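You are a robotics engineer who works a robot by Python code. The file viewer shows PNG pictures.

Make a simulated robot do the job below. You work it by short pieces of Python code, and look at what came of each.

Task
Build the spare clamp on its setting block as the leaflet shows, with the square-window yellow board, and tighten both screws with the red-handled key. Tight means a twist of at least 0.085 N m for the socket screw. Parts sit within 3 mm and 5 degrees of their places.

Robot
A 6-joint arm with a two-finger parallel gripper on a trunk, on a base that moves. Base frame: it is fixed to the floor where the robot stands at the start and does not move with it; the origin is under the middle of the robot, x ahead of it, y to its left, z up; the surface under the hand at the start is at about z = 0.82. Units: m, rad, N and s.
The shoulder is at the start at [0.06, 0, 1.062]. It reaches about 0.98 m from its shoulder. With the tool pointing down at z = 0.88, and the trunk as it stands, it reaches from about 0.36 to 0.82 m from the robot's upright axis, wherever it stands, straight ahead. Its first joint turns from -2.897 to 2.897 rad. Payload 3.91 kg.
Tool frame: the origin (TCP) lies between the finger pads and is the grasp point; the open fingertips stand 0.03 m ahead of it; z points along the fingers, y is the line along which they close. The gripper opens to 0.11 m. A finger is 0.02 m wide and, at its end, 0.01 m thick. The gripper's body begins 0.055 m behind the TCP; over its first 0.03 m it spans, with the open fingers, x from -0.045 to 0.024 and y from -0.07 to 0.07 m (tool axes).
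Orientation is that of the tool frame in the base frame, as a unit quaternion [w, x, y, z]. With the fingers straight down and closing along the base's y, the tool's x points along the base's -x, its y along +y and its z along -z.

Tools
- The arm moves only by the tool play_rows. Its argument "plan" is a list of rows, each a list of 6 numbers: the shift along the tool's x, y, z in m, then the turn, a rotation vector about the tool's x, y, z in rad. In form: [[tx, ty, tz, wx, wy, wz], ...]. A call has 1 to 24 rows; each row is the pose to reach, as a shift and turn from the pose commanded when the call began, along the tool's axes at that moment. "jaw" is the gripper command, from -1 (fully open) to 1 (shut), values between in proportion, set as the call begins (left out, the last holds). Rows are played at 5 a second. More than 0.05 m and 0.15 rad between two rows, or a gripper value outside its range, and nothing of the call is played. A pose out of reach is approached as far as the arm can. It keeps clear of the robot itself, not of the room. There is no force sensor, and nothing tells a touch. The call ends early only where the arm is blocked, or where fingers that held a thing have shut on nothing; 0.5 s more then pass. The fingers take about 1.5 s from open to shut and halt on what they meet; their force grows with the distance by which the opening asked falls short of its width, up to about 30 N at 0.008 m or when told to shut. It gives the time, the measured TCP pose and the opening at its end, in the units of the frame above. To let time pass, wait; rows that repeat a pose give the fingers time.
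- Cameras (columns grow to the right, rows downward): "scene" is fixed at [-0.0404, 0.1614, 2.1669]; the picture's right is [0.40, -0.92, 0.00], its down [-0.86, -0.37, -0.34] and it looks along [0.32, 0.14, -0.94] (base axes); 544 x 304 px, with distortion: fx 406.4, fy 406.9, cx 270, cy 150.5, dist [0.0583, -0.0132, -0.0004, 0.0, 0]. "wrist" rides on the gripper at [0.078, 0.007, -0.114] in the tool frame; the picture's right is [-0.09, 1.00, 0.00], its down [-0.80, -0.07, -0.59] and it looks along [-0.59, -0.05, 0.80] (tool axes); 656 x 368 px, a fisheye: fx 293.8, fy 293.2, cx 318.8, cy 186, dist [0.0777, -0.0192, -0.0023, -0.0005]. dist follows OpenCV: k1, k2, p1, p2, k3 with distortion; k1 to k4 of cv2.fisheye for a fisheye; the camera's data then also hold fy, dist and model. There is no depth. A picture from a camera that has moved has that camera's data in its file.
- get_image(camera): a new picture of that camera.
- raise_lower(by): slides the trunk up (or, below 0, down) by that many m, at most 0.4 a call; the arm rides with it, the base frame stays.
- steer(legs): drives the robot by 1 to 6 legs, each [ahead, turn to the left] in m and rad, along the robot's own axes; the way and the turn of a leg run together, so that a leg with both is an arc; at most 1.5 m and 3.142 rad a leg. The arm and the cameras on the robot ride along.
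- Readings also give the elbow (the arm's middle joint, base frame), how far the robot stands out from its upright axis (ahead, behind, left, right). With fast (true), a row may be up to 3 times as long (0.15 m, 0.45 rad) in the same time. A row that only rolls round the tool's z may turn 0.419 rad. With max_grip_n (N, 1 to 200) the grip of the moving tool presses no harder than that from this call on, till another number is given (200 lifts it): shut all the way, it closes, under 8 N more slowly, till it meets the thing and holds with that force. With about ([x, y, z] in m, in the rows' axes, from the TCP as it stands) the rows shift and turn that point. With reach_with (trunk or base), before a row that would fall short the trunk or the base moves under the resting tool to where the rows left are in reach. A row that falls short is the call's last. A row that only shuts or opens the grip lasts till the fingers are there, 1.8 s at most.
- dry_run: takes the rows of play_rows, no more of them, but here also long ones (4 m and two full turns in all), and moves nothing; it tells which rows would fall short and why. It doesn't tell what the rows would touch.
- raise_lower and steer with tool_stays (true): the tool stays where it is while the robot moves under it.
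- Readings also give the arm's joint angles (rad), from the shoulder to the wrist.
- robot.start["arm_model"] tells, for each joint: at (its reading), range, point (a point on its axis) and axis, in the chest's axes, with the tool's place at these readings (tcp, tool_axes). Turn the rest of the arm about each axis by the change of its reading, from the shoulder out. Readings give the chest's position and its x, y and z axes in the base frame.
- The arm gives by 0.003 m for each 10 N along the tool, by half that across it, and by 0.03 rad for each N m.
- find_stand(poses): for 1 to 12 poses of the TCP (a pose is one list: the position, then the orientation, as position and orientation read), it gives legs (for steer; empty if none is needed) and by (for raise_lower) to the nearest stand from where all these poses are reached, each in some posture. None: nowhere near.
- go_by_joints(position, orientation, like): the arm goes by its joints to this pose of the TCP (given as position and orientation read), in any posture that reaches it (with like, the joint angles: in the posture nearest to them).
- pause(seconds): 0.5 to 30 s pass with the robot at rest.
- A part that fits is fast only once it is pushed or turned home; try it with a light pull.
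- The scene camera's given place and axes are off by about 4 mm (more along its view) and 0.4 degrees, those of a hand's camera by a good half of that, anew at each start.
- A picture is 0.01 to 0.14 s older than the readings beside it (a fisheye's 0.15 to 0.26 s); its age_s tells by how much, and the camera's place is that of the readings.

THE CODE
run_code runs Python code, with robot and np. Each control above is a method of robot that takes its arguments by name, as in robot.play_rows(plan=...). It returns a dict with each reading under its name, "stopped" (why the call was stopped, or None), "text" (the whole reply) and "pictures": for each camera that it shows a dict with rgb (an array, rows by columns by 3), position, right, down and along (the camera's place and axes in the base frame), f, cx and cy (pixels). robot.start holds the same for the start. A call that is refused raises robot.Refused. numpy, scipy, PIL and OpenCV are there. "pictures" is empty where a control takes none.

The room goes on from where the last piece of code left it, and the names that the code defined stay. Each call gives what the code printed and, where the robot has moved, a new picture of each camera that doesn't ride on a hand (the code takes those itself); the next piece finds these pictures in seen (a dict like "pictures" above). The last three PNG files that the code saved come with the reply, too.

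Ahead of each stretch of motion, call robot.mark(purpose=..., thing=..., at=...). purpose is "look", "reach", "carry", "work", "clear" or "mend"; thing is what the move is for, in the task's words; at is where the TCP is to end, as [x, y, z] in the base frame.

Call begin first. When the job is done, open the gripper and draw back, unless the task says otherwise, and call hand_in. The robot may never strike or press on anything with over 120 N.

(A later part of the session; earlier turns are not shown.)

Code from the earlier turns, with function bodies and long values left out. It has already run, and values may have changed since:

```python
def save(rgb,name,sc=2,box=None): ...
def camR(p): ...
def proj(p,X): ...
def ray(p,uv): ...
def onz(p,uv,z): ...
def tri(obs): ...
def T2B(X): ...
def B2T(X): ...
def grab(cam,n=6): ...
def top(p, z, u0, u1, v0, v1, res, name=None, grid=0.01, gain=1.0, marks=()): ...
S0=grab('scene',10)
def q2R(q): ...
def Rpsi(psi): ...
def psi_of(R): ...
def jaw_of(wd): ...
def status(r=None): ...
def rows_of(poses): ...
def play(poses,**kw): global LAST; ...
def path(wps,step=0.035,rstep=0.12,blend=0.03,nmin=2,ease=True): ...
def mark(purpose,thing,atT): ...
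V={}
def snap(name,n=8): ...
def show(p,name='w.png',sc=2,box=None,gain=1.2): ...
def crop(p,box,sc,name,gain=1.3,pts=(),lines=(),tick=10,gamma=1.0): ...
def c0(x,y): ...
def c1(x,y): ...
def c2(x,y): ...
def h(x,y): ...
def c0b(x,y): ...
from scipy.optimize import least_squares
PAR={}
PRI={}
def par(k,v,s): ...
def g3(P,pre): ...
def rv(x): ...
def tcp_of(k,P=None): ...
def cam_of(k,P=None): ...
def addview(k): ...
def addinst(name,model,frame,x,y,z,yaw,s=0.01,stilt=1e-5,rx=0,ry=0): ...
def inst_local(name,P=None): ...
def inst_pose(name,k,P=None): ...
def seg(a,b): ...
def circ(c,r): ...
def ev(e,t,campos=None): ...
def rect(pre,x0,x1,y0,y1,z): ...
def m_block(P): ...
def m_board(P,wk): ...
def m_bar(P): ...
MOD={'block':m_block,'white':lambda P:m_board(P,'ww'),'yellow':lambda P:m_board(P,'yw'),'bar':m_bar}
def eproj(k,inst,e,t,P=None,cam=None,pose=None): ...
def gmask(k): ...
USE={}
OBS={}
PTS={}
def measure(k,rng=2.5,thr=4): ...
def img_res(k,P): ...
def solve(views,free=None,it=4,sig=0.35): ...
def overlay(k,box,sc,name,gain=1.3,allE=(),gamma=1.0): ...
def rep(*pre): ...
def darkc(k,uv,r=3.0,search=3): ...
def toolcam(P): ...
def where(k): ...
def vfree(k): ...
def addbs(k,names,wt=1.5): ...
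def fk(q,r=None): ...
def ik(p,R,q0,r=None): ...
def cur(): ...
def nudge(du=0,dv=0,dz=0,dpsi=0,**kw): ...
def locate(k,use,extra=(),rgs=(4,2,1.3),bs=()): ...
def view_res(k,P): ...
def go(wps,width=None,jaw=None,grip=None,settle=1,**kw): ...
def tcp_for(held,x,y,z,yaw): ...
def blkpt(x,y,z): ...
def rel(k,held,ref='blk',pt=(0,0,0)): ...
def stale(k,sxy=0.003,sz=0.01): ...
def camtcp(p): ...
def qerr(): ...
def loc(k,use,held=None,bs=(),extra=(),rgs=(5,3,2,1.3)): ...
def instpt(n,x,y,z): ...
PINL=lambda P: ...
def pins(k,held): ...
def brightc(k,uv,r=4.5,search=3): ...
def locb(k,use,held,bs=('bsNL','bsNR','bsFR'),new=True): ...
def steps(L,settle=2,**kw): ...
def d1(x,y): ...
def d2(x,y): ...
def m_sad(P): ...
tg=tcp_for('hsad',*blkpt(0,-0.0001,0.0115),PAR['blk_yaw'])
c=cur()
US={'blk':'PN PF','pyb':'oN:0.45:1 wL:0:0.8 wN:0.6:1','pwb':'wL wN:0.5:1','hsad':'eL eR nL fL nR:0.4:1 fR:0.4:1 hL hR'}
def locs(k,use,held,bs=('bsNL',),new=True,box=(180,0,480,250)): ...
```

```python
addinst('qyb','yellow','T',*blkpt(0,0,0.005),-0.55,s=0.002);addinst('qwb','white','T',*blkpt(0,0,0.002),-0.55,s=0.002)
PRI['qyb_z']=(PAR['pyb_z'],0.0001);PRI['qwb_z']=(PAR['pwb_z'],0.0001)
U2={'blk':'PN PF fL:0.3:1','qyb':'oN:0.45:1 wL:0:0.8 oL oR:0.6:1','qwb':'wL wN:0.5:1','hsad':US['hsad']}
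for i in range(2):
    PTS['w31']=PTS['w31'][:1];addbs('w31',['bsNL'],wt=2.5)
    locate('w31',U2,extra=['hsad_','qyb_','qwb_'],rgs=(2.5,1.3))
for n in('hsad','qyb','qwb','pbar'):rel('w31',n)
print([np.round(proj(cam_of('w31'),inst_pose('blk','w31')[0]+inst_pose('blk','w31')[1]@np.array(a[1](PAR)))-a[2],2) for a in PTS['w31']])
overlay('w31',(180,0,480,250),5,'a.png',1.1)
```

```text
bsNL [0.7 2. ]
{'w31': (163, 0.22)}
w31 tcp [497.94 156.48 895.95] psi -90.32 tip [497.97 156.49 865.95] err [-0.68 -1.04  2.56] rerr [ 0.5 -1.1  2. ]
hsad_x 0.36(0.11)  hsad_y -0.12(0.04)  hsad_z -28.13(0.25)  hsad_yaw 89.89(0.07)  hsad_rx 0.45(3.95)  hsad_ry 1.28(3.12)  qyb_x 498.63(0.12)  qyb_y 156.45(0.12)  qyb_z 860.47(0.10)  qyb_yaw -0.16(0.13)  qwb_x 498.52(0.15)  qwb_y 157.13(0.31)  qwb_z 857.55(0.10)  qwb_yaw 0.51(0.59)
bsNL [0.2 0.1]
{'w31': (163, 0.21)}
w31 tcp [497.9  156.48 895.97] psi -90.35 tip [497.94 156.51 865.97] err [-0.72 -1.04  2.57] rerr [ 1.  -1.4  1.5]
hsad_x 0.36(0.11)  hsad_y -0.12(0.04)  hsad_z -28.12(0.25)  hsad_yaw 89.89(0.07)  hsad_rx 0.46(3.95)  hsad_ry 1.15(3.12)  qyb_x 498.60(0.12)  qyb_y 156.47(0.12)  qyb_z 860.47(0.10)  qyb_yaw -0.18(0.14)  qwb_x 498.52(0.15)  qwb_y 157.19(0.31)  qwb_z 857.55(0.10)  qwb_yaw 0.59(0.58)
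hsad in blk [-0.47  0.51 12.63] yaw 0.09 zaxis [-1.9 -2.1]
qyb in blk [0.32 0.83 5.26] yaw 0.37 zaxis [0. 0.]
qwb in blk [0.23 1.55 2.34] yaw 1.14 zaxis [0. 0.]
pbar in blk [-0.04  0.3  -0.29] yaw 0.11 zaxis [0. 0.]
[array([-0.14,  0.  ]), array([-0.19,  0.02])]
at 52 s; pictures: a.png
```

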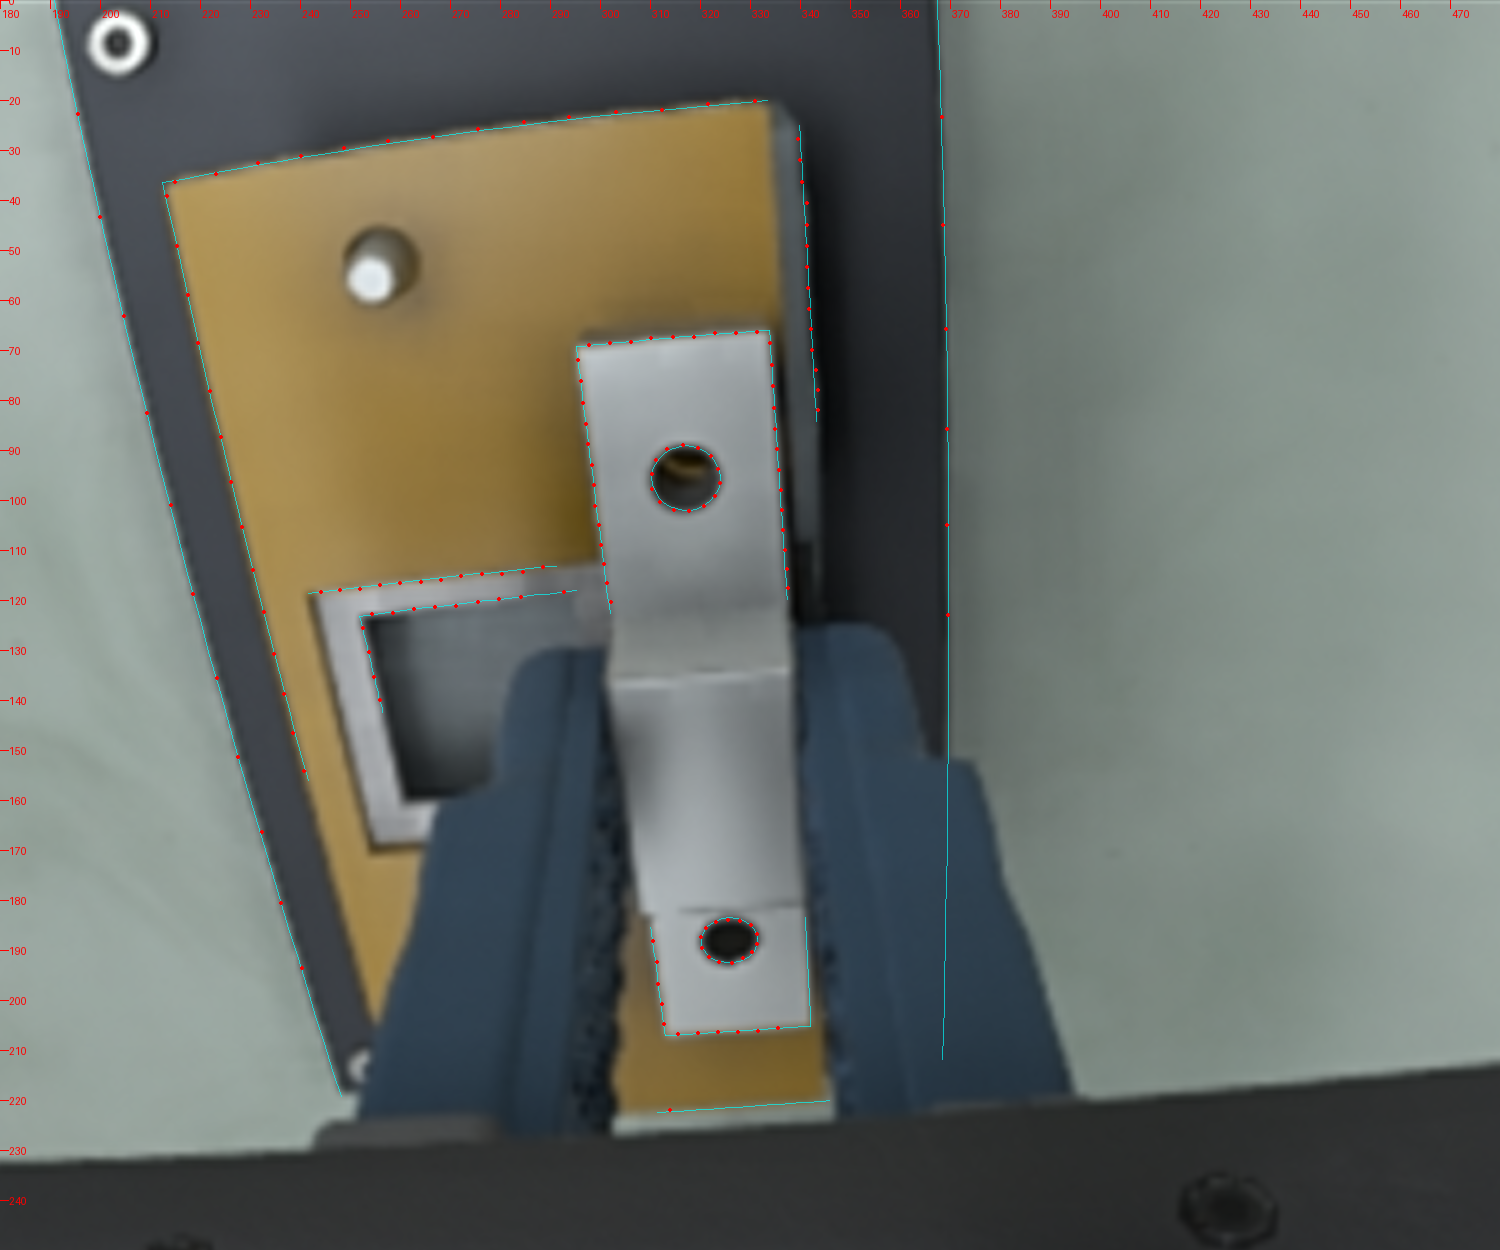

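```python
c=cur()
mark('clear','metal clamp piece of the spare clamp',c+[0,-0.02,0.05,0])
nudge(0,0,1.5,width=0.034,settle=0)
go([c+[0,0,0.035,0],c+[0,-0.022,0.05,0]],settle=1,step=0.03,blend=0.012)
addinst('psad','sad','T',*blkpt(-0.0004,0.0005,0.0127),-0.5,s=0.002)
U3={'blk':'PN PF fL:0:0.5','qyb':'oN wL oR','qwb':'wL wN wF','psad':'eL eR nL fL nR:0.4:1 fR:0.4:1 hL hR'}
snap('w32');addview('w32');stale('w32')
locate('w32',U3,rgs=(8,6,4,3,2))
locate('w32',U3,extra=['psad_','qyb_','qwb_'],rgs=(2,1.3),bs=['bsNR','bsFR'])
for n in('psad','qyb','qwb'):rel('w32',n)
overlay('w32',(200,0,450,220),5,'a.png',1.1)
crop(V['w1'],(0,200,110,310),9,'b.png',1.3);crop(V['w2'],(0,235,90,345),9,'c.png',1.3)
```

```text
t 52.5 stop None pT [0.4989 0.1569 0.8949] psi -90.46 zax [ 0.0011 -0.0017] w 0.0334 err_mm [ 0.3 -0.7  0. ] rerr [-0.0017 -0.0011 -0.0005] q [-0.757, 0.541, 0.0, 2.007, -0.003, 0.593, 1.963]
t 53.8 stop None pT [0.499  0.1352 0.9427] psi -90.37 zax [ 0.0011 -0.0017] w 0.0334 err_mm [ 0.4 -0.3 -0.7] rerr [-0.0017 -0.0011  0.0011] q [-0.716, 0.438, 0.0, 2.012, -0.002, 0.691, 1.92]
{'w32': (155, 0.22)}
w32 tcp [498.09 135.04 942.96] psi -90.45 tip [498.17 135.06 912.96] err [-0.52 -0.48 -0.44] rerr [ 0.6 -2.6 -0.3]
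bsNR [0.5 0.8]
bsFR [0.4 0.4]
{'w32': (159, 0.2)}
w32 tcp [498.   135.33 943.15] psi -90.43 tip [498.09 135.27 913.15] err [-0.62 -0.19 -0.25] rerr [-2.1 -3.1  0.1]
qyb_x 498.43(0.13)  qyb_y 156.12(0.24)  qyb_z 860.39(0.10)  qyb_yaw -0.44(0.17)  qwb_x 498.19(0.11)  qwb_y 156.93(0.32)  qwb_z 857.54(0.10)  qwb_yaw 0.01(0.45)  psad_x 497.83(0.10)  psad_y 156.25(0.28)  psad_z 867.57(0.33)  psad_yaw -0.44(0.10)
psad in blk [-0.45  0.6  12.36] yaw 0.12 zaxis [0. 0.]
qyb in blk [0.14 0.48 5.18] yaw 0.11 zaxis [0. 0.]
qwb in blk [-0.1   1.29  2.33] yaw 0.56 zaxis [0. 0.]
at 54 s; pictures: scene, a.png, b.png, c.png
```

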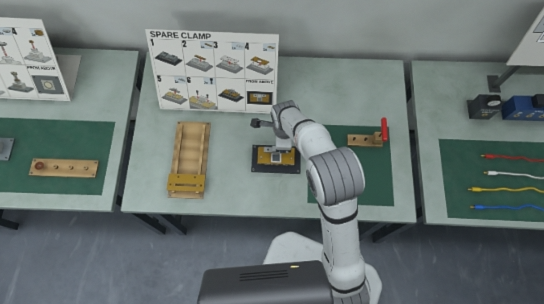

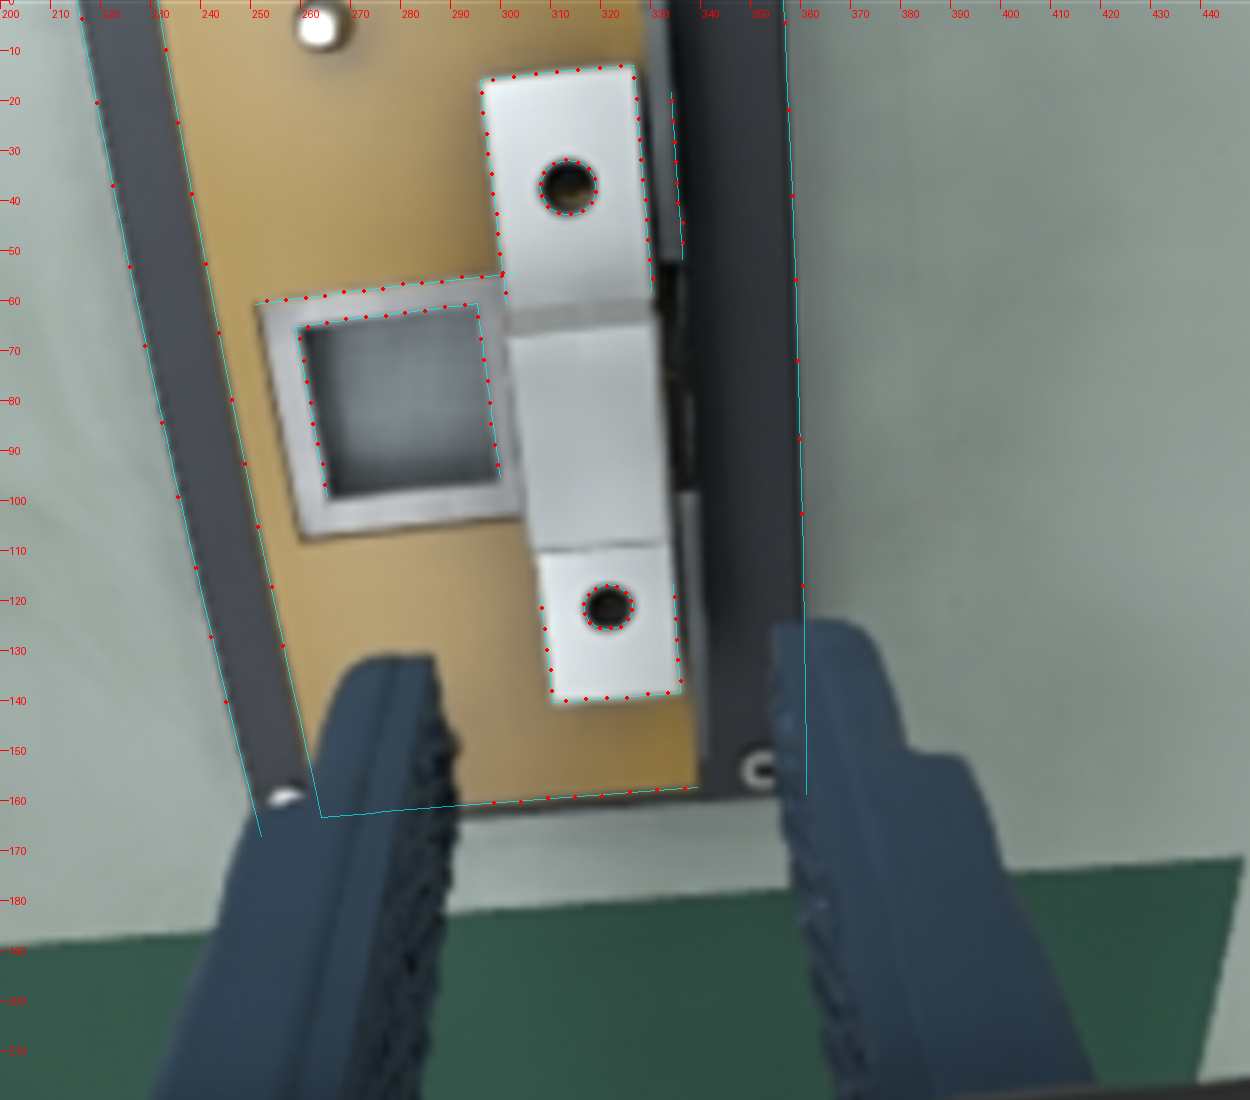

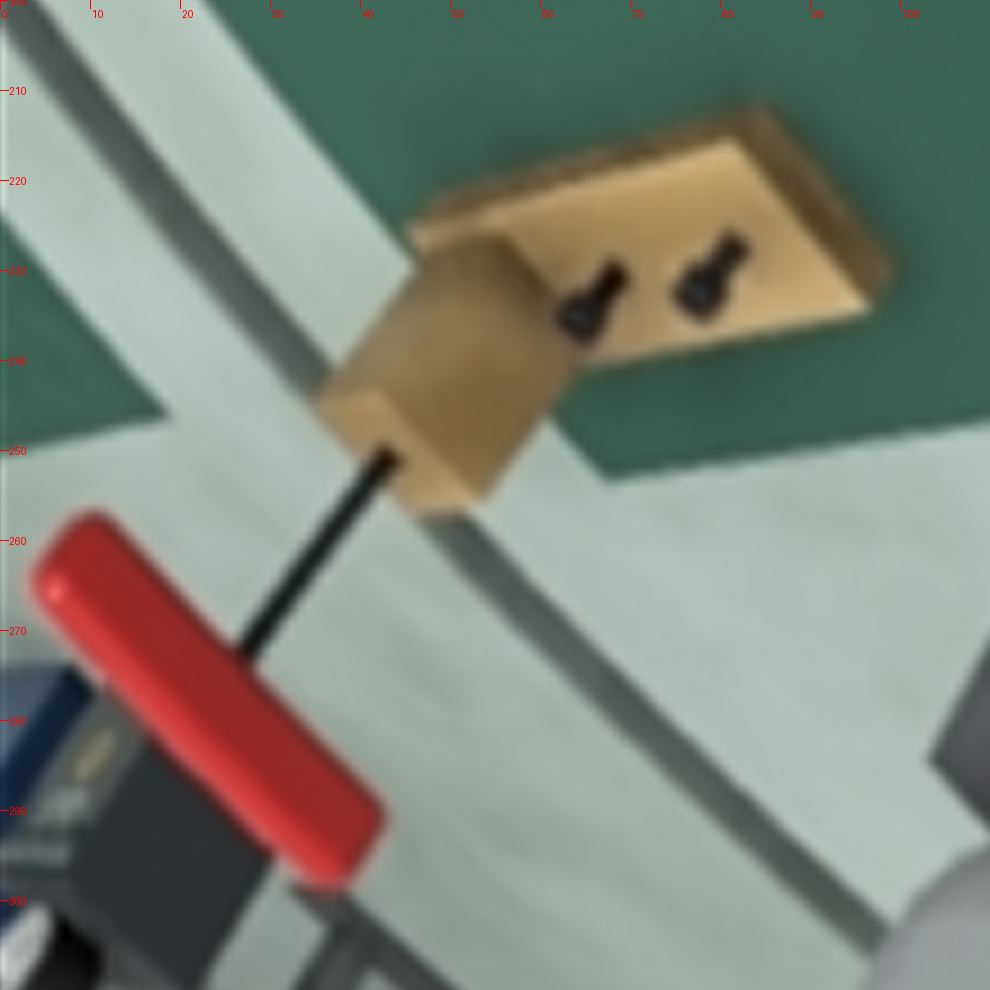

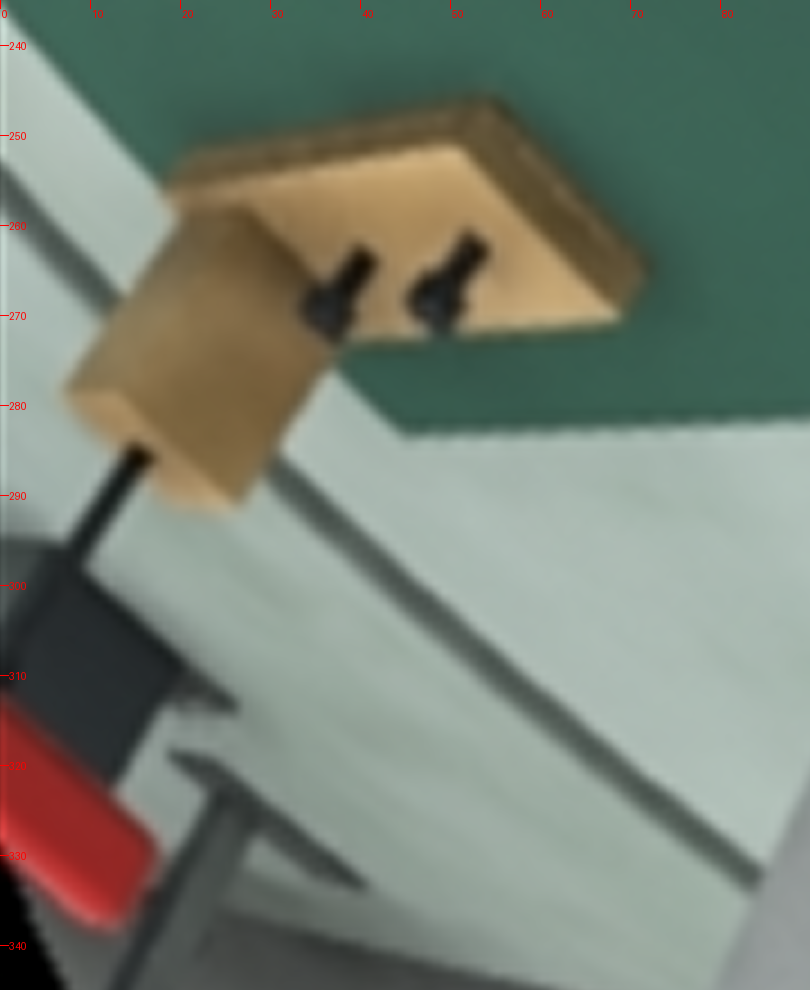

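```python
def d1(x,y): return (x/9,200+y/9)
def d2(x,y): return (x/9,235+y/9)
def ds(x,y): return (160+x/6-0.5,110+y/6-0.5)
# correct the scene camera by known points
o,R=inst_local('blk')
kn=[(blkpt(PAR['B_sn'],-PAR['B_sl'],PAR['B_sz']),ds(829,366)),(blkpt(PAR['B_sf'],-PAR['B_sl'],PAR['B_sz']),ds(831,231)),(instpt('sad',0,PAR['scr_y'],0),ds(976,384)),(instpt('sad',0,-PAR['scr_y'],0),ds(1065,348)),(instpt('wb',PAR['pin_x'],PAR['pin_y'],0),ds(83,295)),(instpt('wb',PAR['pin_x'],-PAR['pin_y'],0),ds(262,301)),(instpt('yb',0,-PAR['scr_y'],0),ds(241,108)),(instpt('yb',PAR['pin_x'],PAR['pin_y'],0),ds(101,148))]
def scam(x):
    c=dict(S0);c['position']=S0['position']+x[:3];c['right'],c['down'],c['along']=(rv(x[3:])@camR(S0)).T;return c
f=lambda x:np.r_[np.concatenate([(proj(scam(x),T2B(a))-b)/0.25 for a,b in kn]),x[:3]/0.005,x[3:]/0.007]
sx=least_squares(f,np.zeros(6)).x;SC=scam(sx);print(sx,np.round(f(sx),1))
KP={'s1head':(d1(696,298),d2(433,310),ds(1167,170)),'s2head':(d1(578,322),d2(325,314),ds(1237,173)),'s1base':(d1(738,243),d2(476,241),None),'s2base':(d1(617,270),d2(364,255),None),
'plNL':(d1(735,138),d2(458,147),ds(1126,208)),'plFL':(d1(872,307),d2(625,318),ds(1124,146)),'postNL':(d1(380,392),d2(112,390),None),'postFL':(d1(488,500),d2(238,505),ds(1289,131)),'postNR':(d1(313,405),d2(62,390),None),'hole':(d1(386,457),d2(141,452),ds(1319,155)),'hF':(d1(333,850),d2(110,885),ds(1343,58)),'hN':(d1(80,560),None,ds(1351,175)),'under':(d1(240,662),None,ds(1343,120))}
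for k,o in KP.items():
    X,e=tri([(c,uv) for c,uv in zip((cam_of('w1'),cam_of('w2'),SC),o) if uv is not None]);print(k,B2T(X),*e)
crop(grab('scene'),(230,90,410,180),8,'a.png',1.0)
```

```text
[-0.0007 -0.0014 -0.0004 -0.002   0.0014 -0.0079] [ 0.6  0.1  0.8 -2.  -0.9  0.1 -0.3  1.4 -0.  -0.2 -0.2  0.1  0.2  0.6 -0.  -0.  -0.1 -0.3 -0.1 -0.3  0.2 -1.1]
s1head [ 0.5562 -0.1151  0.8468] [ 0.18 -0.09] [-0.15  0.13] [0.02 0.02]
s2head [ 0.5556 -0.1556  0.8463] [ 0.24 -0.23] [-0.15  0.33] [0.04 0.04]
s1base [ 0.5574 -0.1189  0.8308] [-0.11 -0.1 ] [0.12 0.11]
s2base [ 0.5565 -0.1589  0.8314] [-0.04 -0.04] [0.05 0.05]
plNL [ 0.5364 -0.0932  0.8331] [0.33 0.33] [-0.08  0.15] [0.03 0.23]
plFL [ 0.5759 -0.0935  0.8329] [ 0.38 -0.04] [-0.19  0.32] [0.05 0.13]
postNL [ 0.5403 -0.1806  0.8757] [-0.3  -0.32] [0.34 0.34]
postFL [ 0.5701 -0.1794  0.8751] [-0.1   0.04] [0.33 0.3 ] [0.03 0.18]
postNR [ 0.5428 -0.2173  0.8723] [-0.1 -0.1] [0.11 0.11]
hole [ 0.5547 -0.1952  0.8769] [ 0.45 -0.03] [-0.13  0.53] [0.07 0.25]
hF [ 0.5875 -0.1934  0.9417] [ 0.33 -0.39] [-0.67 -0.13] [-0.03 -0.29]
hN [ 0.5192 -0.1948  0.9365] [0.16 0.29] [0.02 0.15]
under [ 0.5545 -0.1951  0.9281] [0.29 0.49] [0.04 0.27]
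at 54 s; pictures: a.png
```

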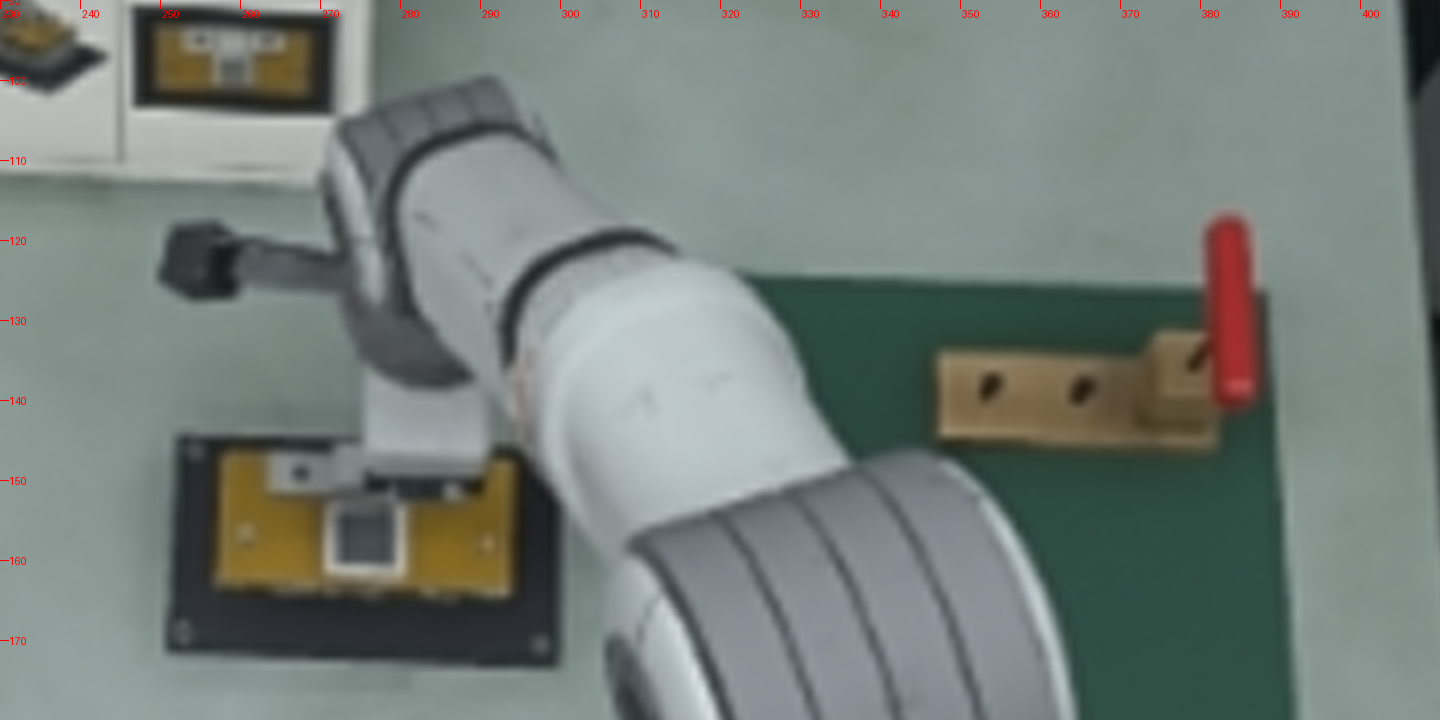

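```python
g=np.array([0.556,-0.115,0.873,-90.5])
mark('reach','first socket screw',g)
go([g+[0,0.02,0.068,0],g+[0,0,0.025,0]],width=0.026,settle=2,step=0.035,blend=0.04);qerr()
snap('w33');addview('w33');USE['w33']={}
show(V['w33']);crop(V['w33'],(260,80,390,230),8,'a.png',1.6,gamma=0.75)
```

```text
t 56.3 stop None pT [ 0.5569 -0.1168  0.8971] psi -90.37 zax [ 0.0011 -0.0017] w 0.0277 err_mm [ 0.9 -1.8 -0.9] rerr [-0.0017 -0.0011  0.0023] q [-0.185, 0.59, 0.0, 1.895, 0.0, 0.654, 1.388]
fk [ 0.8 -3.1  0.6] q-qc [ 5.7  0.4  0.  -3.2 -0.1  0.5 -8.8]
at 56 s; pictures: scene, w.png, a.png
```

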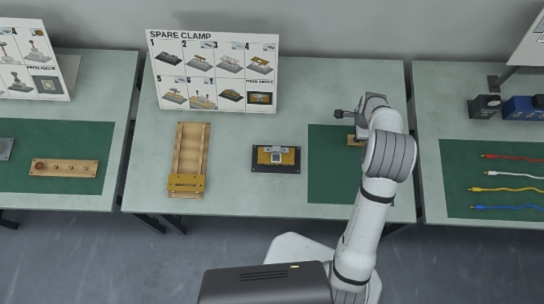

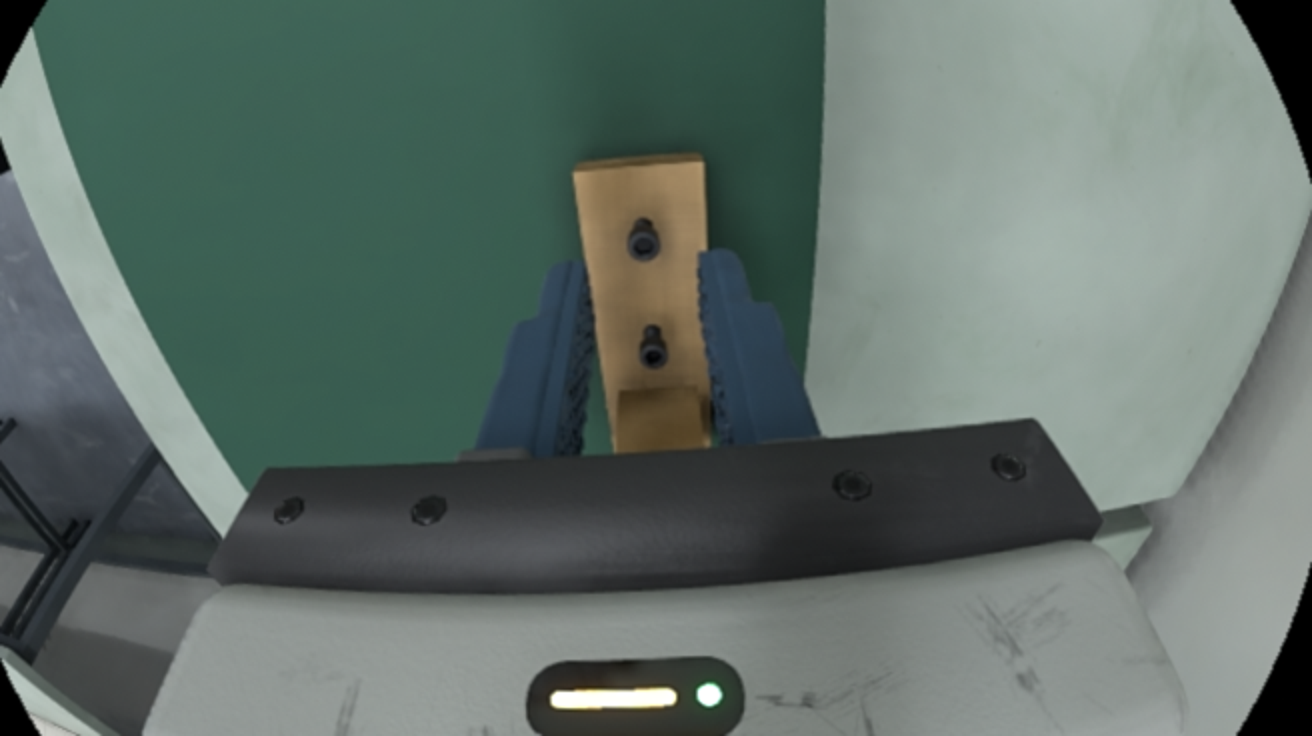

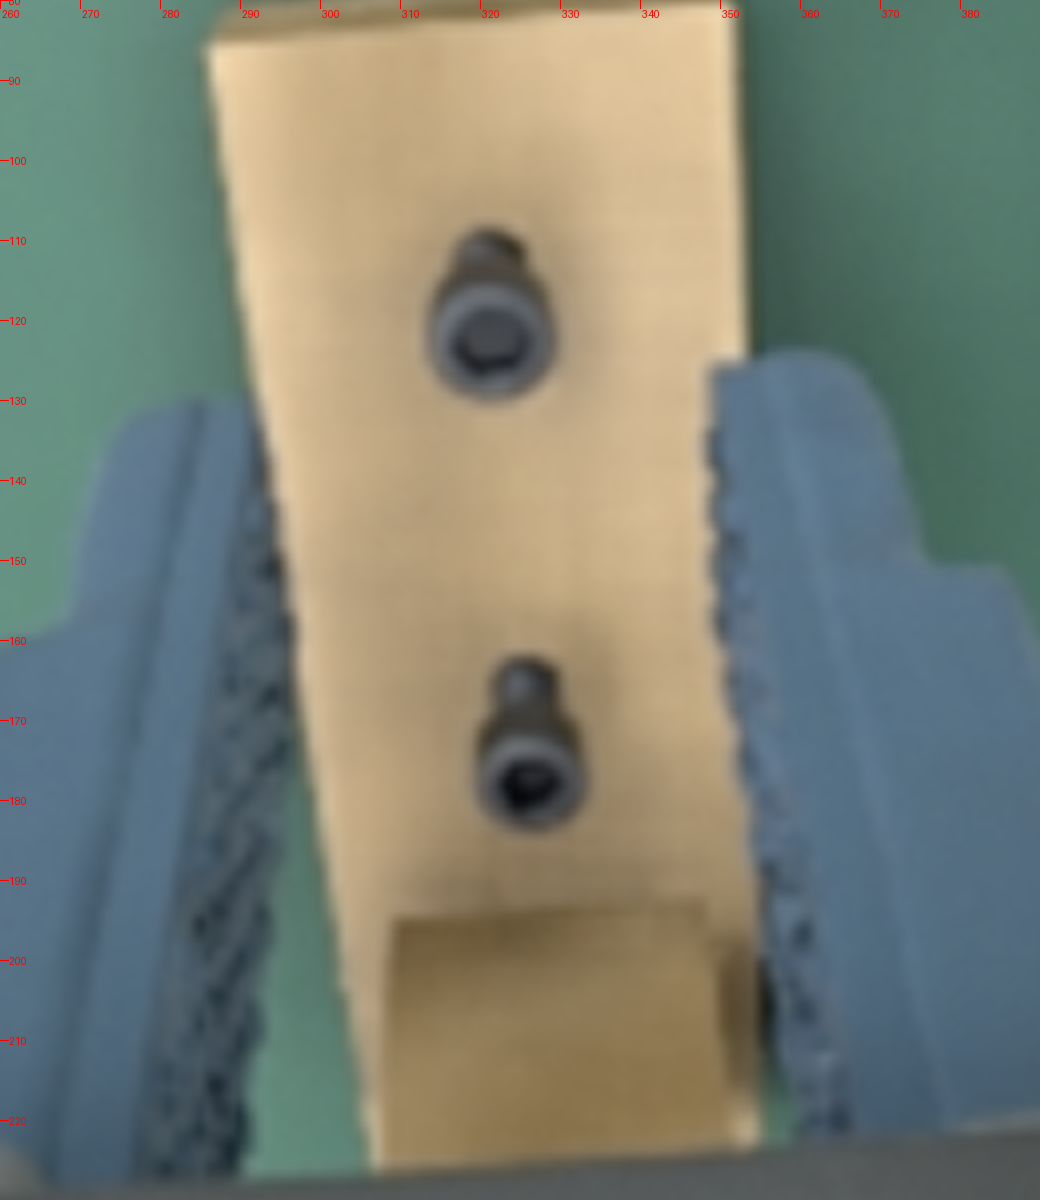

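```python
for k,v in dict(K_w=0.020,K_e=0.0215,K_pw=0.015,K_py=-0.080,K_ph=0.043,C_r=0.0048,C_h=0.007,C_s=0.0025,C_L=0.020,K_hr=0.003).items():par(k,v,0.002)
def m_stand(P):
    w_=P['K_w'];E=rect('o',-w_,w_,-0.1,P['K_e'],0);pw,py,ph=P['K_pw'],P['K_py'],P['K_ph']
    E.update(rect('t',-pw,pw,py-pw,py+pw,ph));E.update(rect('b',-pw,pw,py-pw,py+pw,0));E.update(rect('q',-w_,w_,-0.1,P['K_e'],P['tab']+0.0003-P['stand_z']))
    E['vN']=seg([-pw,py+pw,0],[-pw,py+pw,ph]);E['vF']=seg([pw,py+pw,0],[pw,py+pw,ph]);E['h1']=circ([0,0,0],P['K_hr']);E['h2']=circ([0,py/2,0],P['K_hr']);E['h3']=circ([0,py,ph],0.0035)
    return E
def m_screw(P):
    E={'top':circ([0,0,0],P['C_r']),'bot':circ([0,0,-P['C_h']],P['C_r']),'tip':circ([0,0,-P['C_h']-P['C_L']],P['C_s'])}
    for sd in(1,-1):
        E['h'+'+-'[sd<0]]=('y',np.array([0,0,0.]),np.array([0,0,-P['C_h']]),P['C_r'],sd);E['s'+'+-'[sd<0]]=('y',np.array([0,0,-P['C_h']]),np.array([0,0,-P['C_h']-P['C_L']]),P['C_s'],sd)
    return E
MOD['stand']=m_stand;MOD['screw']=m_screw
addinst('stand','stand','T',0.556,-0.115,0.833,-0.55);addinst('sc1','screw','T',0.556,-0.115,0.8495,-90);addinst('sc2','screw','T',0.5556,-0.155,0.8495,-90)
for n in('sc1','sc2'):PRI[n+'_yaw']=(PAR[n+'_yaw'],1e-5)
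SCE='top:-0.25:0.25 bot:0.25:0.39 bot:0.61:0.75'
USE['w33']={'stand':'oL oN:0.2:1 oF:0.2:1 bL','sc1':SCE,'sc2':SCE}
for k in('w1','w2','w3','w5'):
    USE[k]['stand']='oL oN:0.3:1 oF:0.5:1';USE[k]['sc1']='top:-0.25:0.25 h+ h-';USE[k]['sc2']='top:-0.25:0.25 h+ h-'
def fr(*pre): return [n for n in PAR if n.startswith(pre) and PRI[n][1]>2e-5]
for rg in(3,2,1.3,1.3):
    for k in('w1','w2','w3','w5','w33'):measure(k,rg if k=='w33' else min(rg,1.5))
    o=solve(['w1','w2','w3','w5','w33'],vfree('w33')+fr('stand_','sc1_','sc2_','K_','C_'))
print(o);rep('stand_','sc1_','sc2_','K_','C_');where('w33')
overlay('w33',(260,70,390,230),8,'a.png',1.6,gamma=0.75);overlay('w3',(0,265,70,320),16,'b.png',1.6,allE=['sc1','sc2','stand'])
```

```text
{'w1': (312, 0.21), 'w2': (332, 0.21), 'w3': (253, 0.21), 'w5': (252, 0.21), 'w33': (78, 0.17)}
K_w 20.14(0.08)  K_e 21.16(1.61)  K_pw 15.28(1.63)  K_py -79.72(1.63)  K_ph 43.00(2.00)  C_r 4.74(0.07)  C_h 5.93(0.48)  C_s 2.50(2.00)  C_L 20.00(2.00)  K_hr 3.00(2.00)  stand_x 556.44(0.19)  stand_y -116.51(1.67)  stand_z 831.88(0.18)  stand_yaw -0.56(0.13)  sc1_x 556.42(0.20)  sc1_y -115.72(0.45)  sc1_z 847.33(0.24)  sc2_x 556.07(0.20)  sc2_y -155.73(0.55)  sc2_z 847.70(0.23)
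w33 tcp [ 556.44 -118.22  898.36] psi -90.36 tip [ 556.47 -118.29  868.36] err [ 0.44 -3.22  0.36] rerr [-2.3 -1.   2.4]
at 56 s; pictures: a.png, b.png
```

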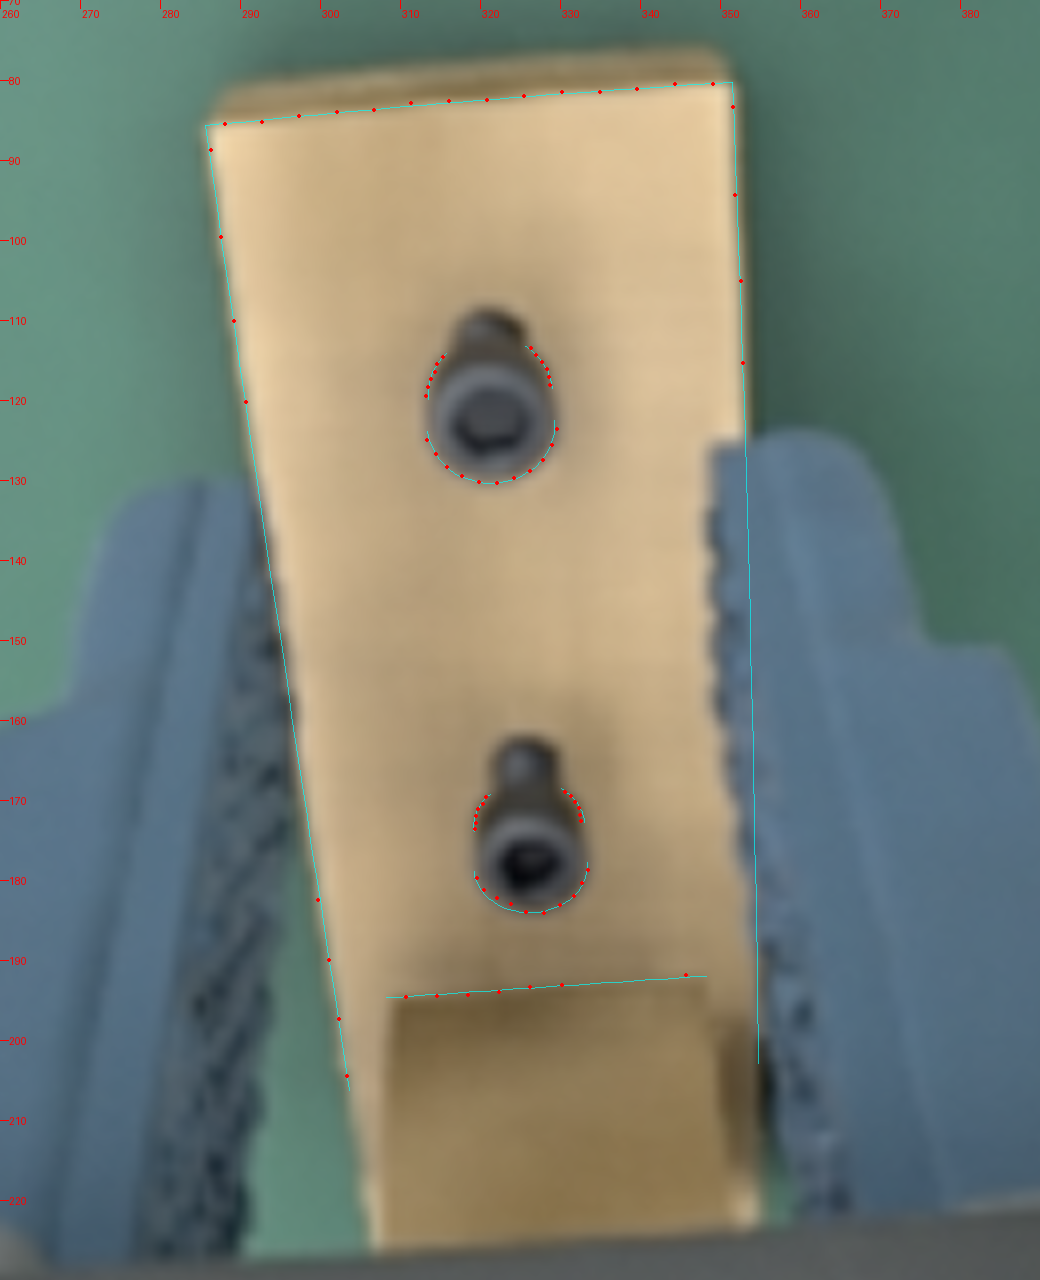

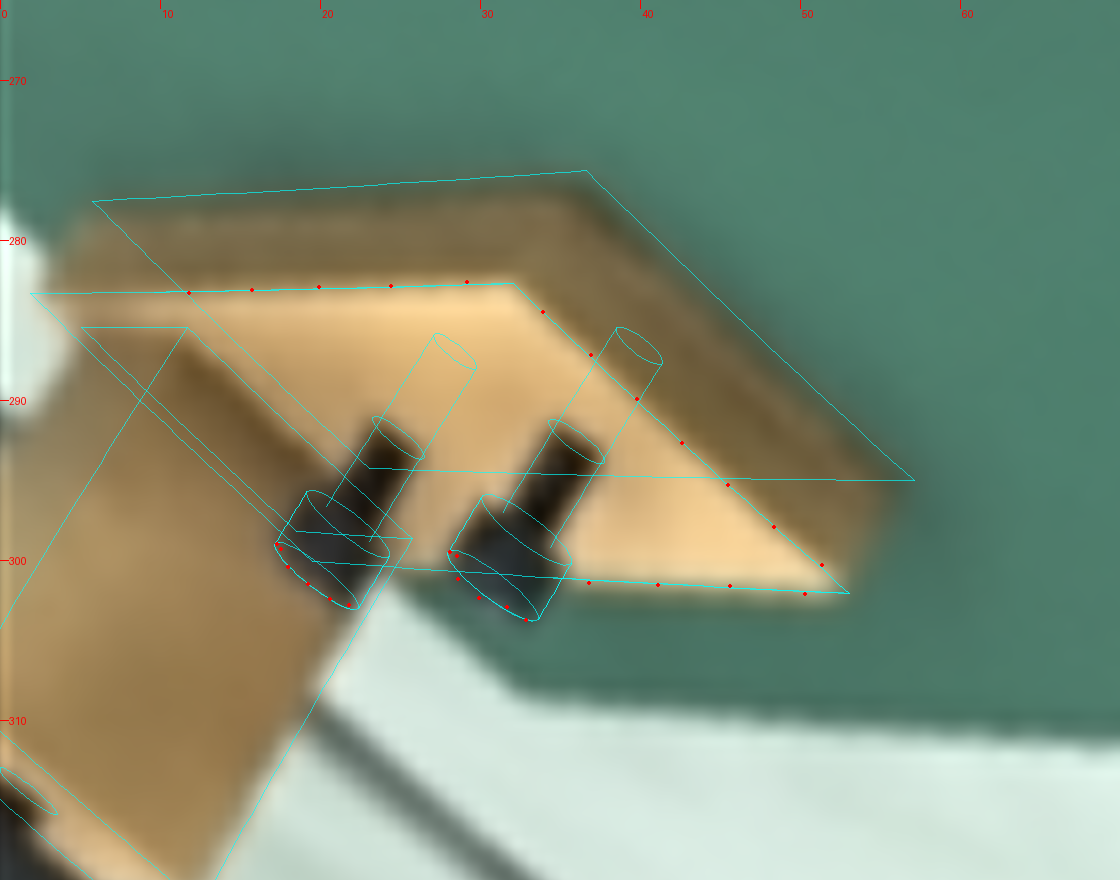

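```python
g=np.array([0.5562,-0.1148,0.8708,-90.5]);mark('reach','first socket screw',g)
go([g],settle=2,step=0.015);qerr()
snap('w34');addview('w34')
UK={'stand':'oL oN:0.7:1 oF:0.7:1','sc1':SCE,'sc2':SCE}
locate('w34',UK,rgs=(4,3,2,1.3))
overlay('w34',(260,80,390,230),8,'a.png',1.6,gamma=0.75)
```

```text
t 57.6 stop None pT [ 0.5537 -0.1152  0.8701] psi -90.37 zax [ 0.0011 -0.0017] w 0.0277 err_mm [-2.5 -0.4 -0.7] rerr [-0.0017 -0.0011  0.0023] q [-0.188, 0.641, 0.0, 1.908, -0.002, 0.592, 1.393]
fk [-1.8 -1.6 -1.3] q-qc [ 3.4  0.   0.   5.5 -2.  -5.9 -4.6]
{'w34': (71, 0.23)}
w34 tcp [ 554.87 -116.31  869.79] psi -90.35 tip [ 554.87 -116.36  839.79] err [-1.33 -1.51 -1.01] rerr [-1.8  0.1  2.7]
at 58 s; pictures: scene, a.png
```

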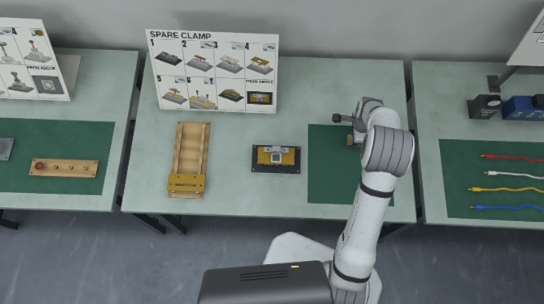

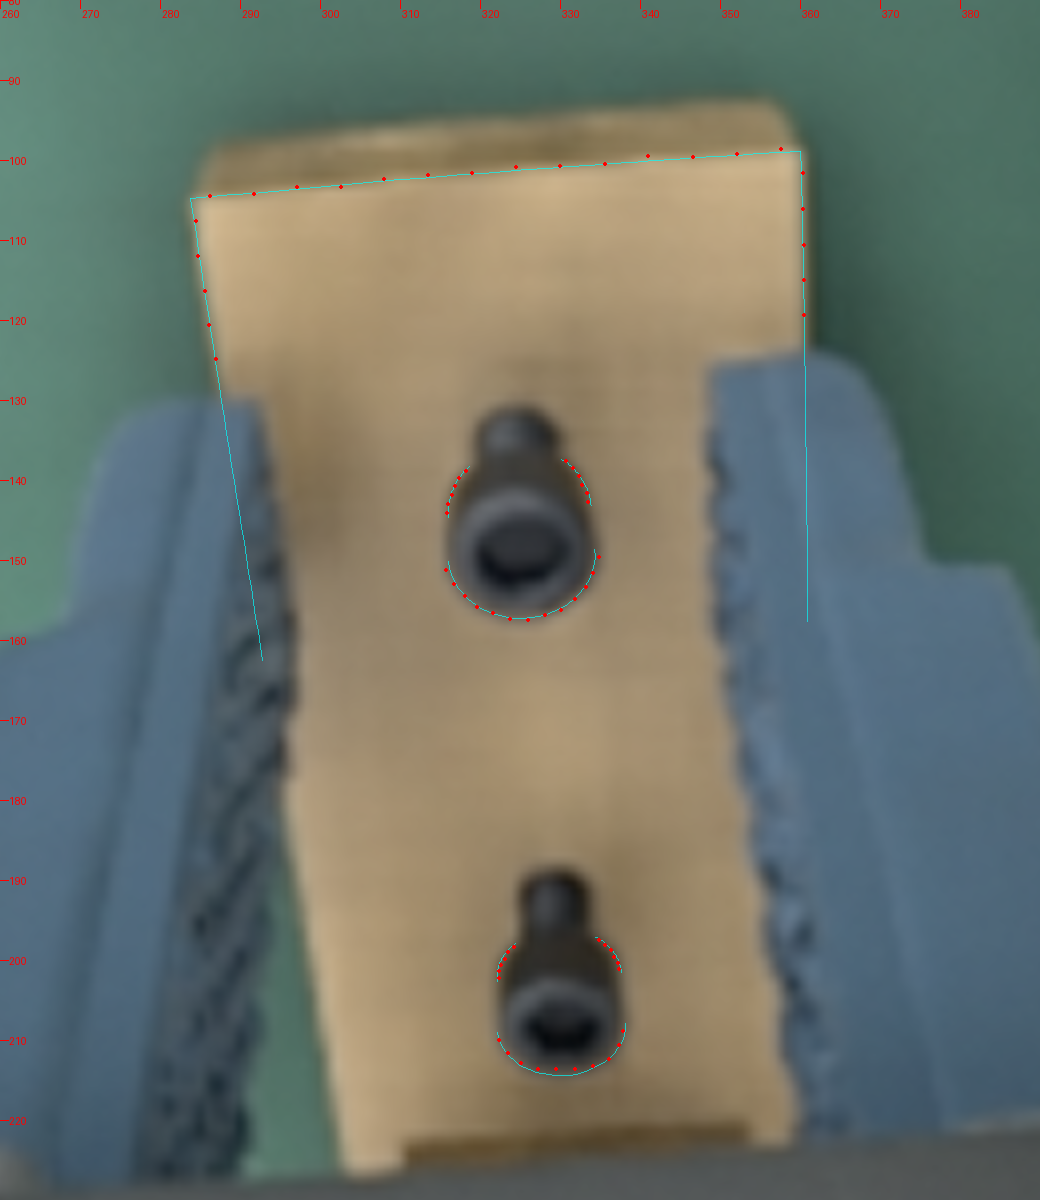

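```python
nudge(0.8,0,0.6,settle=0)
nudge(jaw=1,grip=15,settle=0);qerr()
snap('w35');addview('w35')
locate('w35',{'stand':'oL oN:0.7:1 oF:0.7:1'},rgs=(4,3,2,1.3))
overlay('w35',(280,100,370,190),12,'a.png',1.6,gamma=0.75,allE=['sc1'])
```

```text
t 58.1 stop None pT [ 0.5562 -0.1155  0.87  ] psi -90.37 zax [ 0.0011 -0.0017] w 0.0277 err_mm [-0.8 -0.7 -1.4] rerr [-0.0017 -0.0011  0.0023] q [-0.188, 0.642, 0.0, 1.902, 0.0, 0.595, 1.393]
t 59.6 stop None pT [ 0.5564 -0.1157  0.8703] psi -90.37 zax [0. 0.] w 0.0093 err_mm [-0.6 -0.9 -1.1] rerr [0.     0.     0.0023] q [-0.188, 0.642, 0.0, 1.902, -0.002, 0.597, 1.393]
fk [-0.8 -1.9 -1. ] q-qc [ 3.5  1.2  0.   1.8 -1.9 -3.3 -4.8]
{'w35': (28, 0.22)}
w35 tcp [ 555.69 -116.41  869.98] psi -90.42 tip [ 555.67 -116.41  839.98] err [-1.31 -1.61 -1.42] rerr [-0.   0.7  1.4]
at 60 s; pictures: scene, a.png
```

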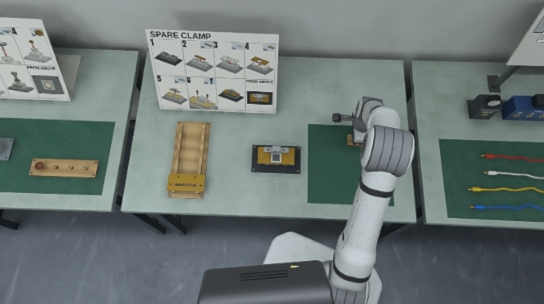

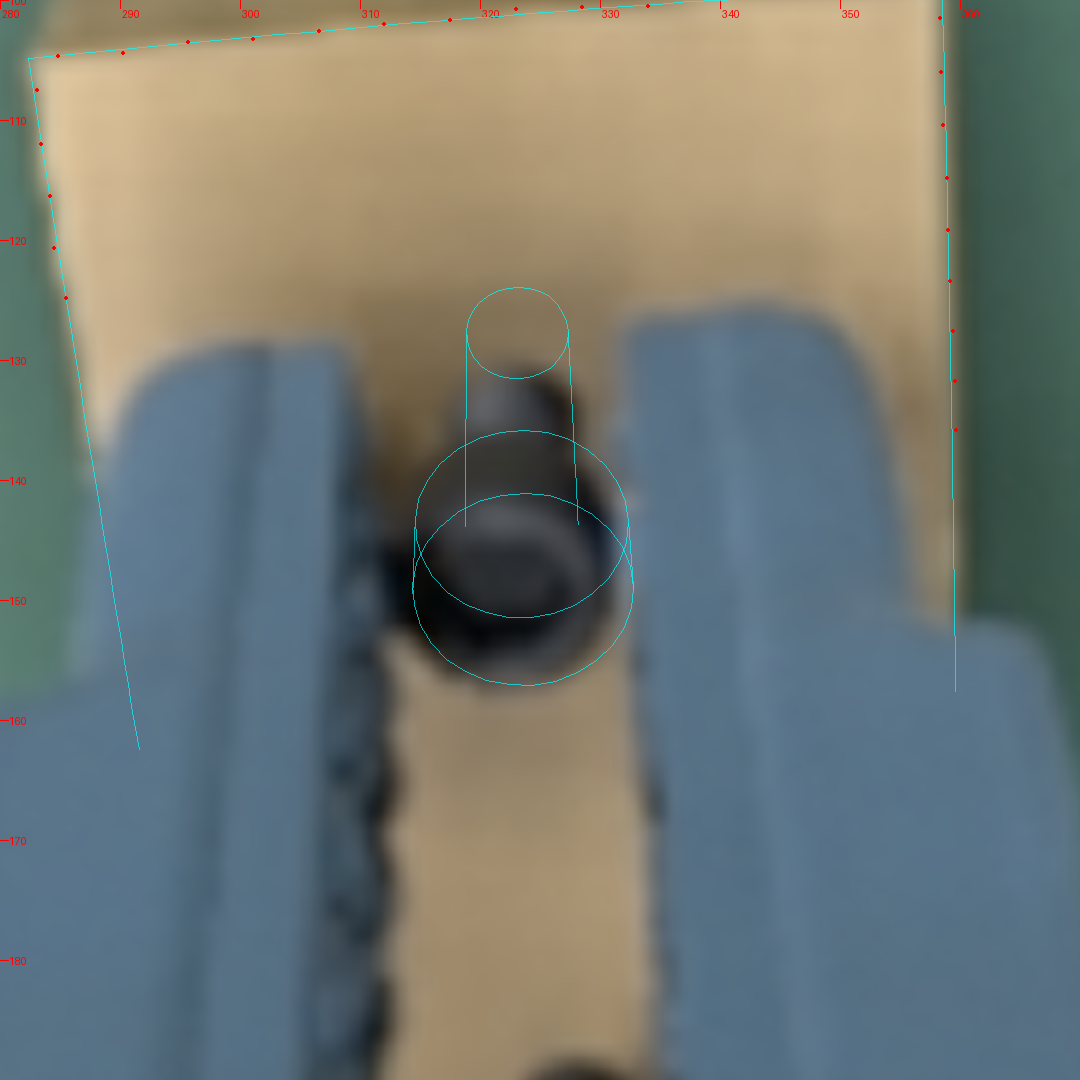

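```python
hR=instpt('psad',0,-PAR['scr_y'],0);hL=instpt('psad',0,PAR['scr_y'],0);print(hR,hL)
mark('carry','first socket screw',hR+[0,0,0.034])
steps([(0,0,3),(0,0,8),(0,0,15),(0,0,26),(0,0,38),(0,0,45)],settle=0);qerr()
snap('w36',12);addview('w36');stale('w36')
addinst('hs1','screw','H',-0.0007,0,-0.0226,0,s=0.001,stilt=0.03);PRI['hs1_yaw']=(0,1e-5);PRI['hs1_z']=(-0.0226,0.0003)
locate('w36',{'stand':'oL oN:0.5:1 oF:0.5:1','sc2':SCE},rgs=(6,4,3,2,1.3))
overlay('w36',(280,85,370,175),12,'a.png',1.6,gamma=0.75,allE=['hs1']);crop(V['w36'],(280,85,370,175),12,'b.png',1.6,gamma=0.75);show(V['w36'])
```

```text
[0.4976 0.1281 0.8676] [0.498  0.1844 0.8676]
t 61.3 stop None pT [ 0.5572 -0.1168  0.9157] psi -90.37 zax [ 0.0011 -0.0017] w 0.0093 err_mm [ 0.2 -2.  -0.7] rerr [-0.0017 -0.0011  0.0023] q [-0.187, 0.559, 0.0, 1.89, 0.0, 0.693, 1.391]
fk [-0.9 -2.2 -0.6] q-qc [ 4.6  0.3  0.   1.6  0.  -1.4 -6.8]
{'w36': (40, 0.18)}
w36 tcp [ 556.71 -117.03  914.65] psi -90.56 tip [ 556.77 -117.08  884.65] err [-0.29 -2.23 -1.75] rerr [-1.7 -2.  -1. ]
at 61 s; pictures: scene, a.png, b.png, w.png
```

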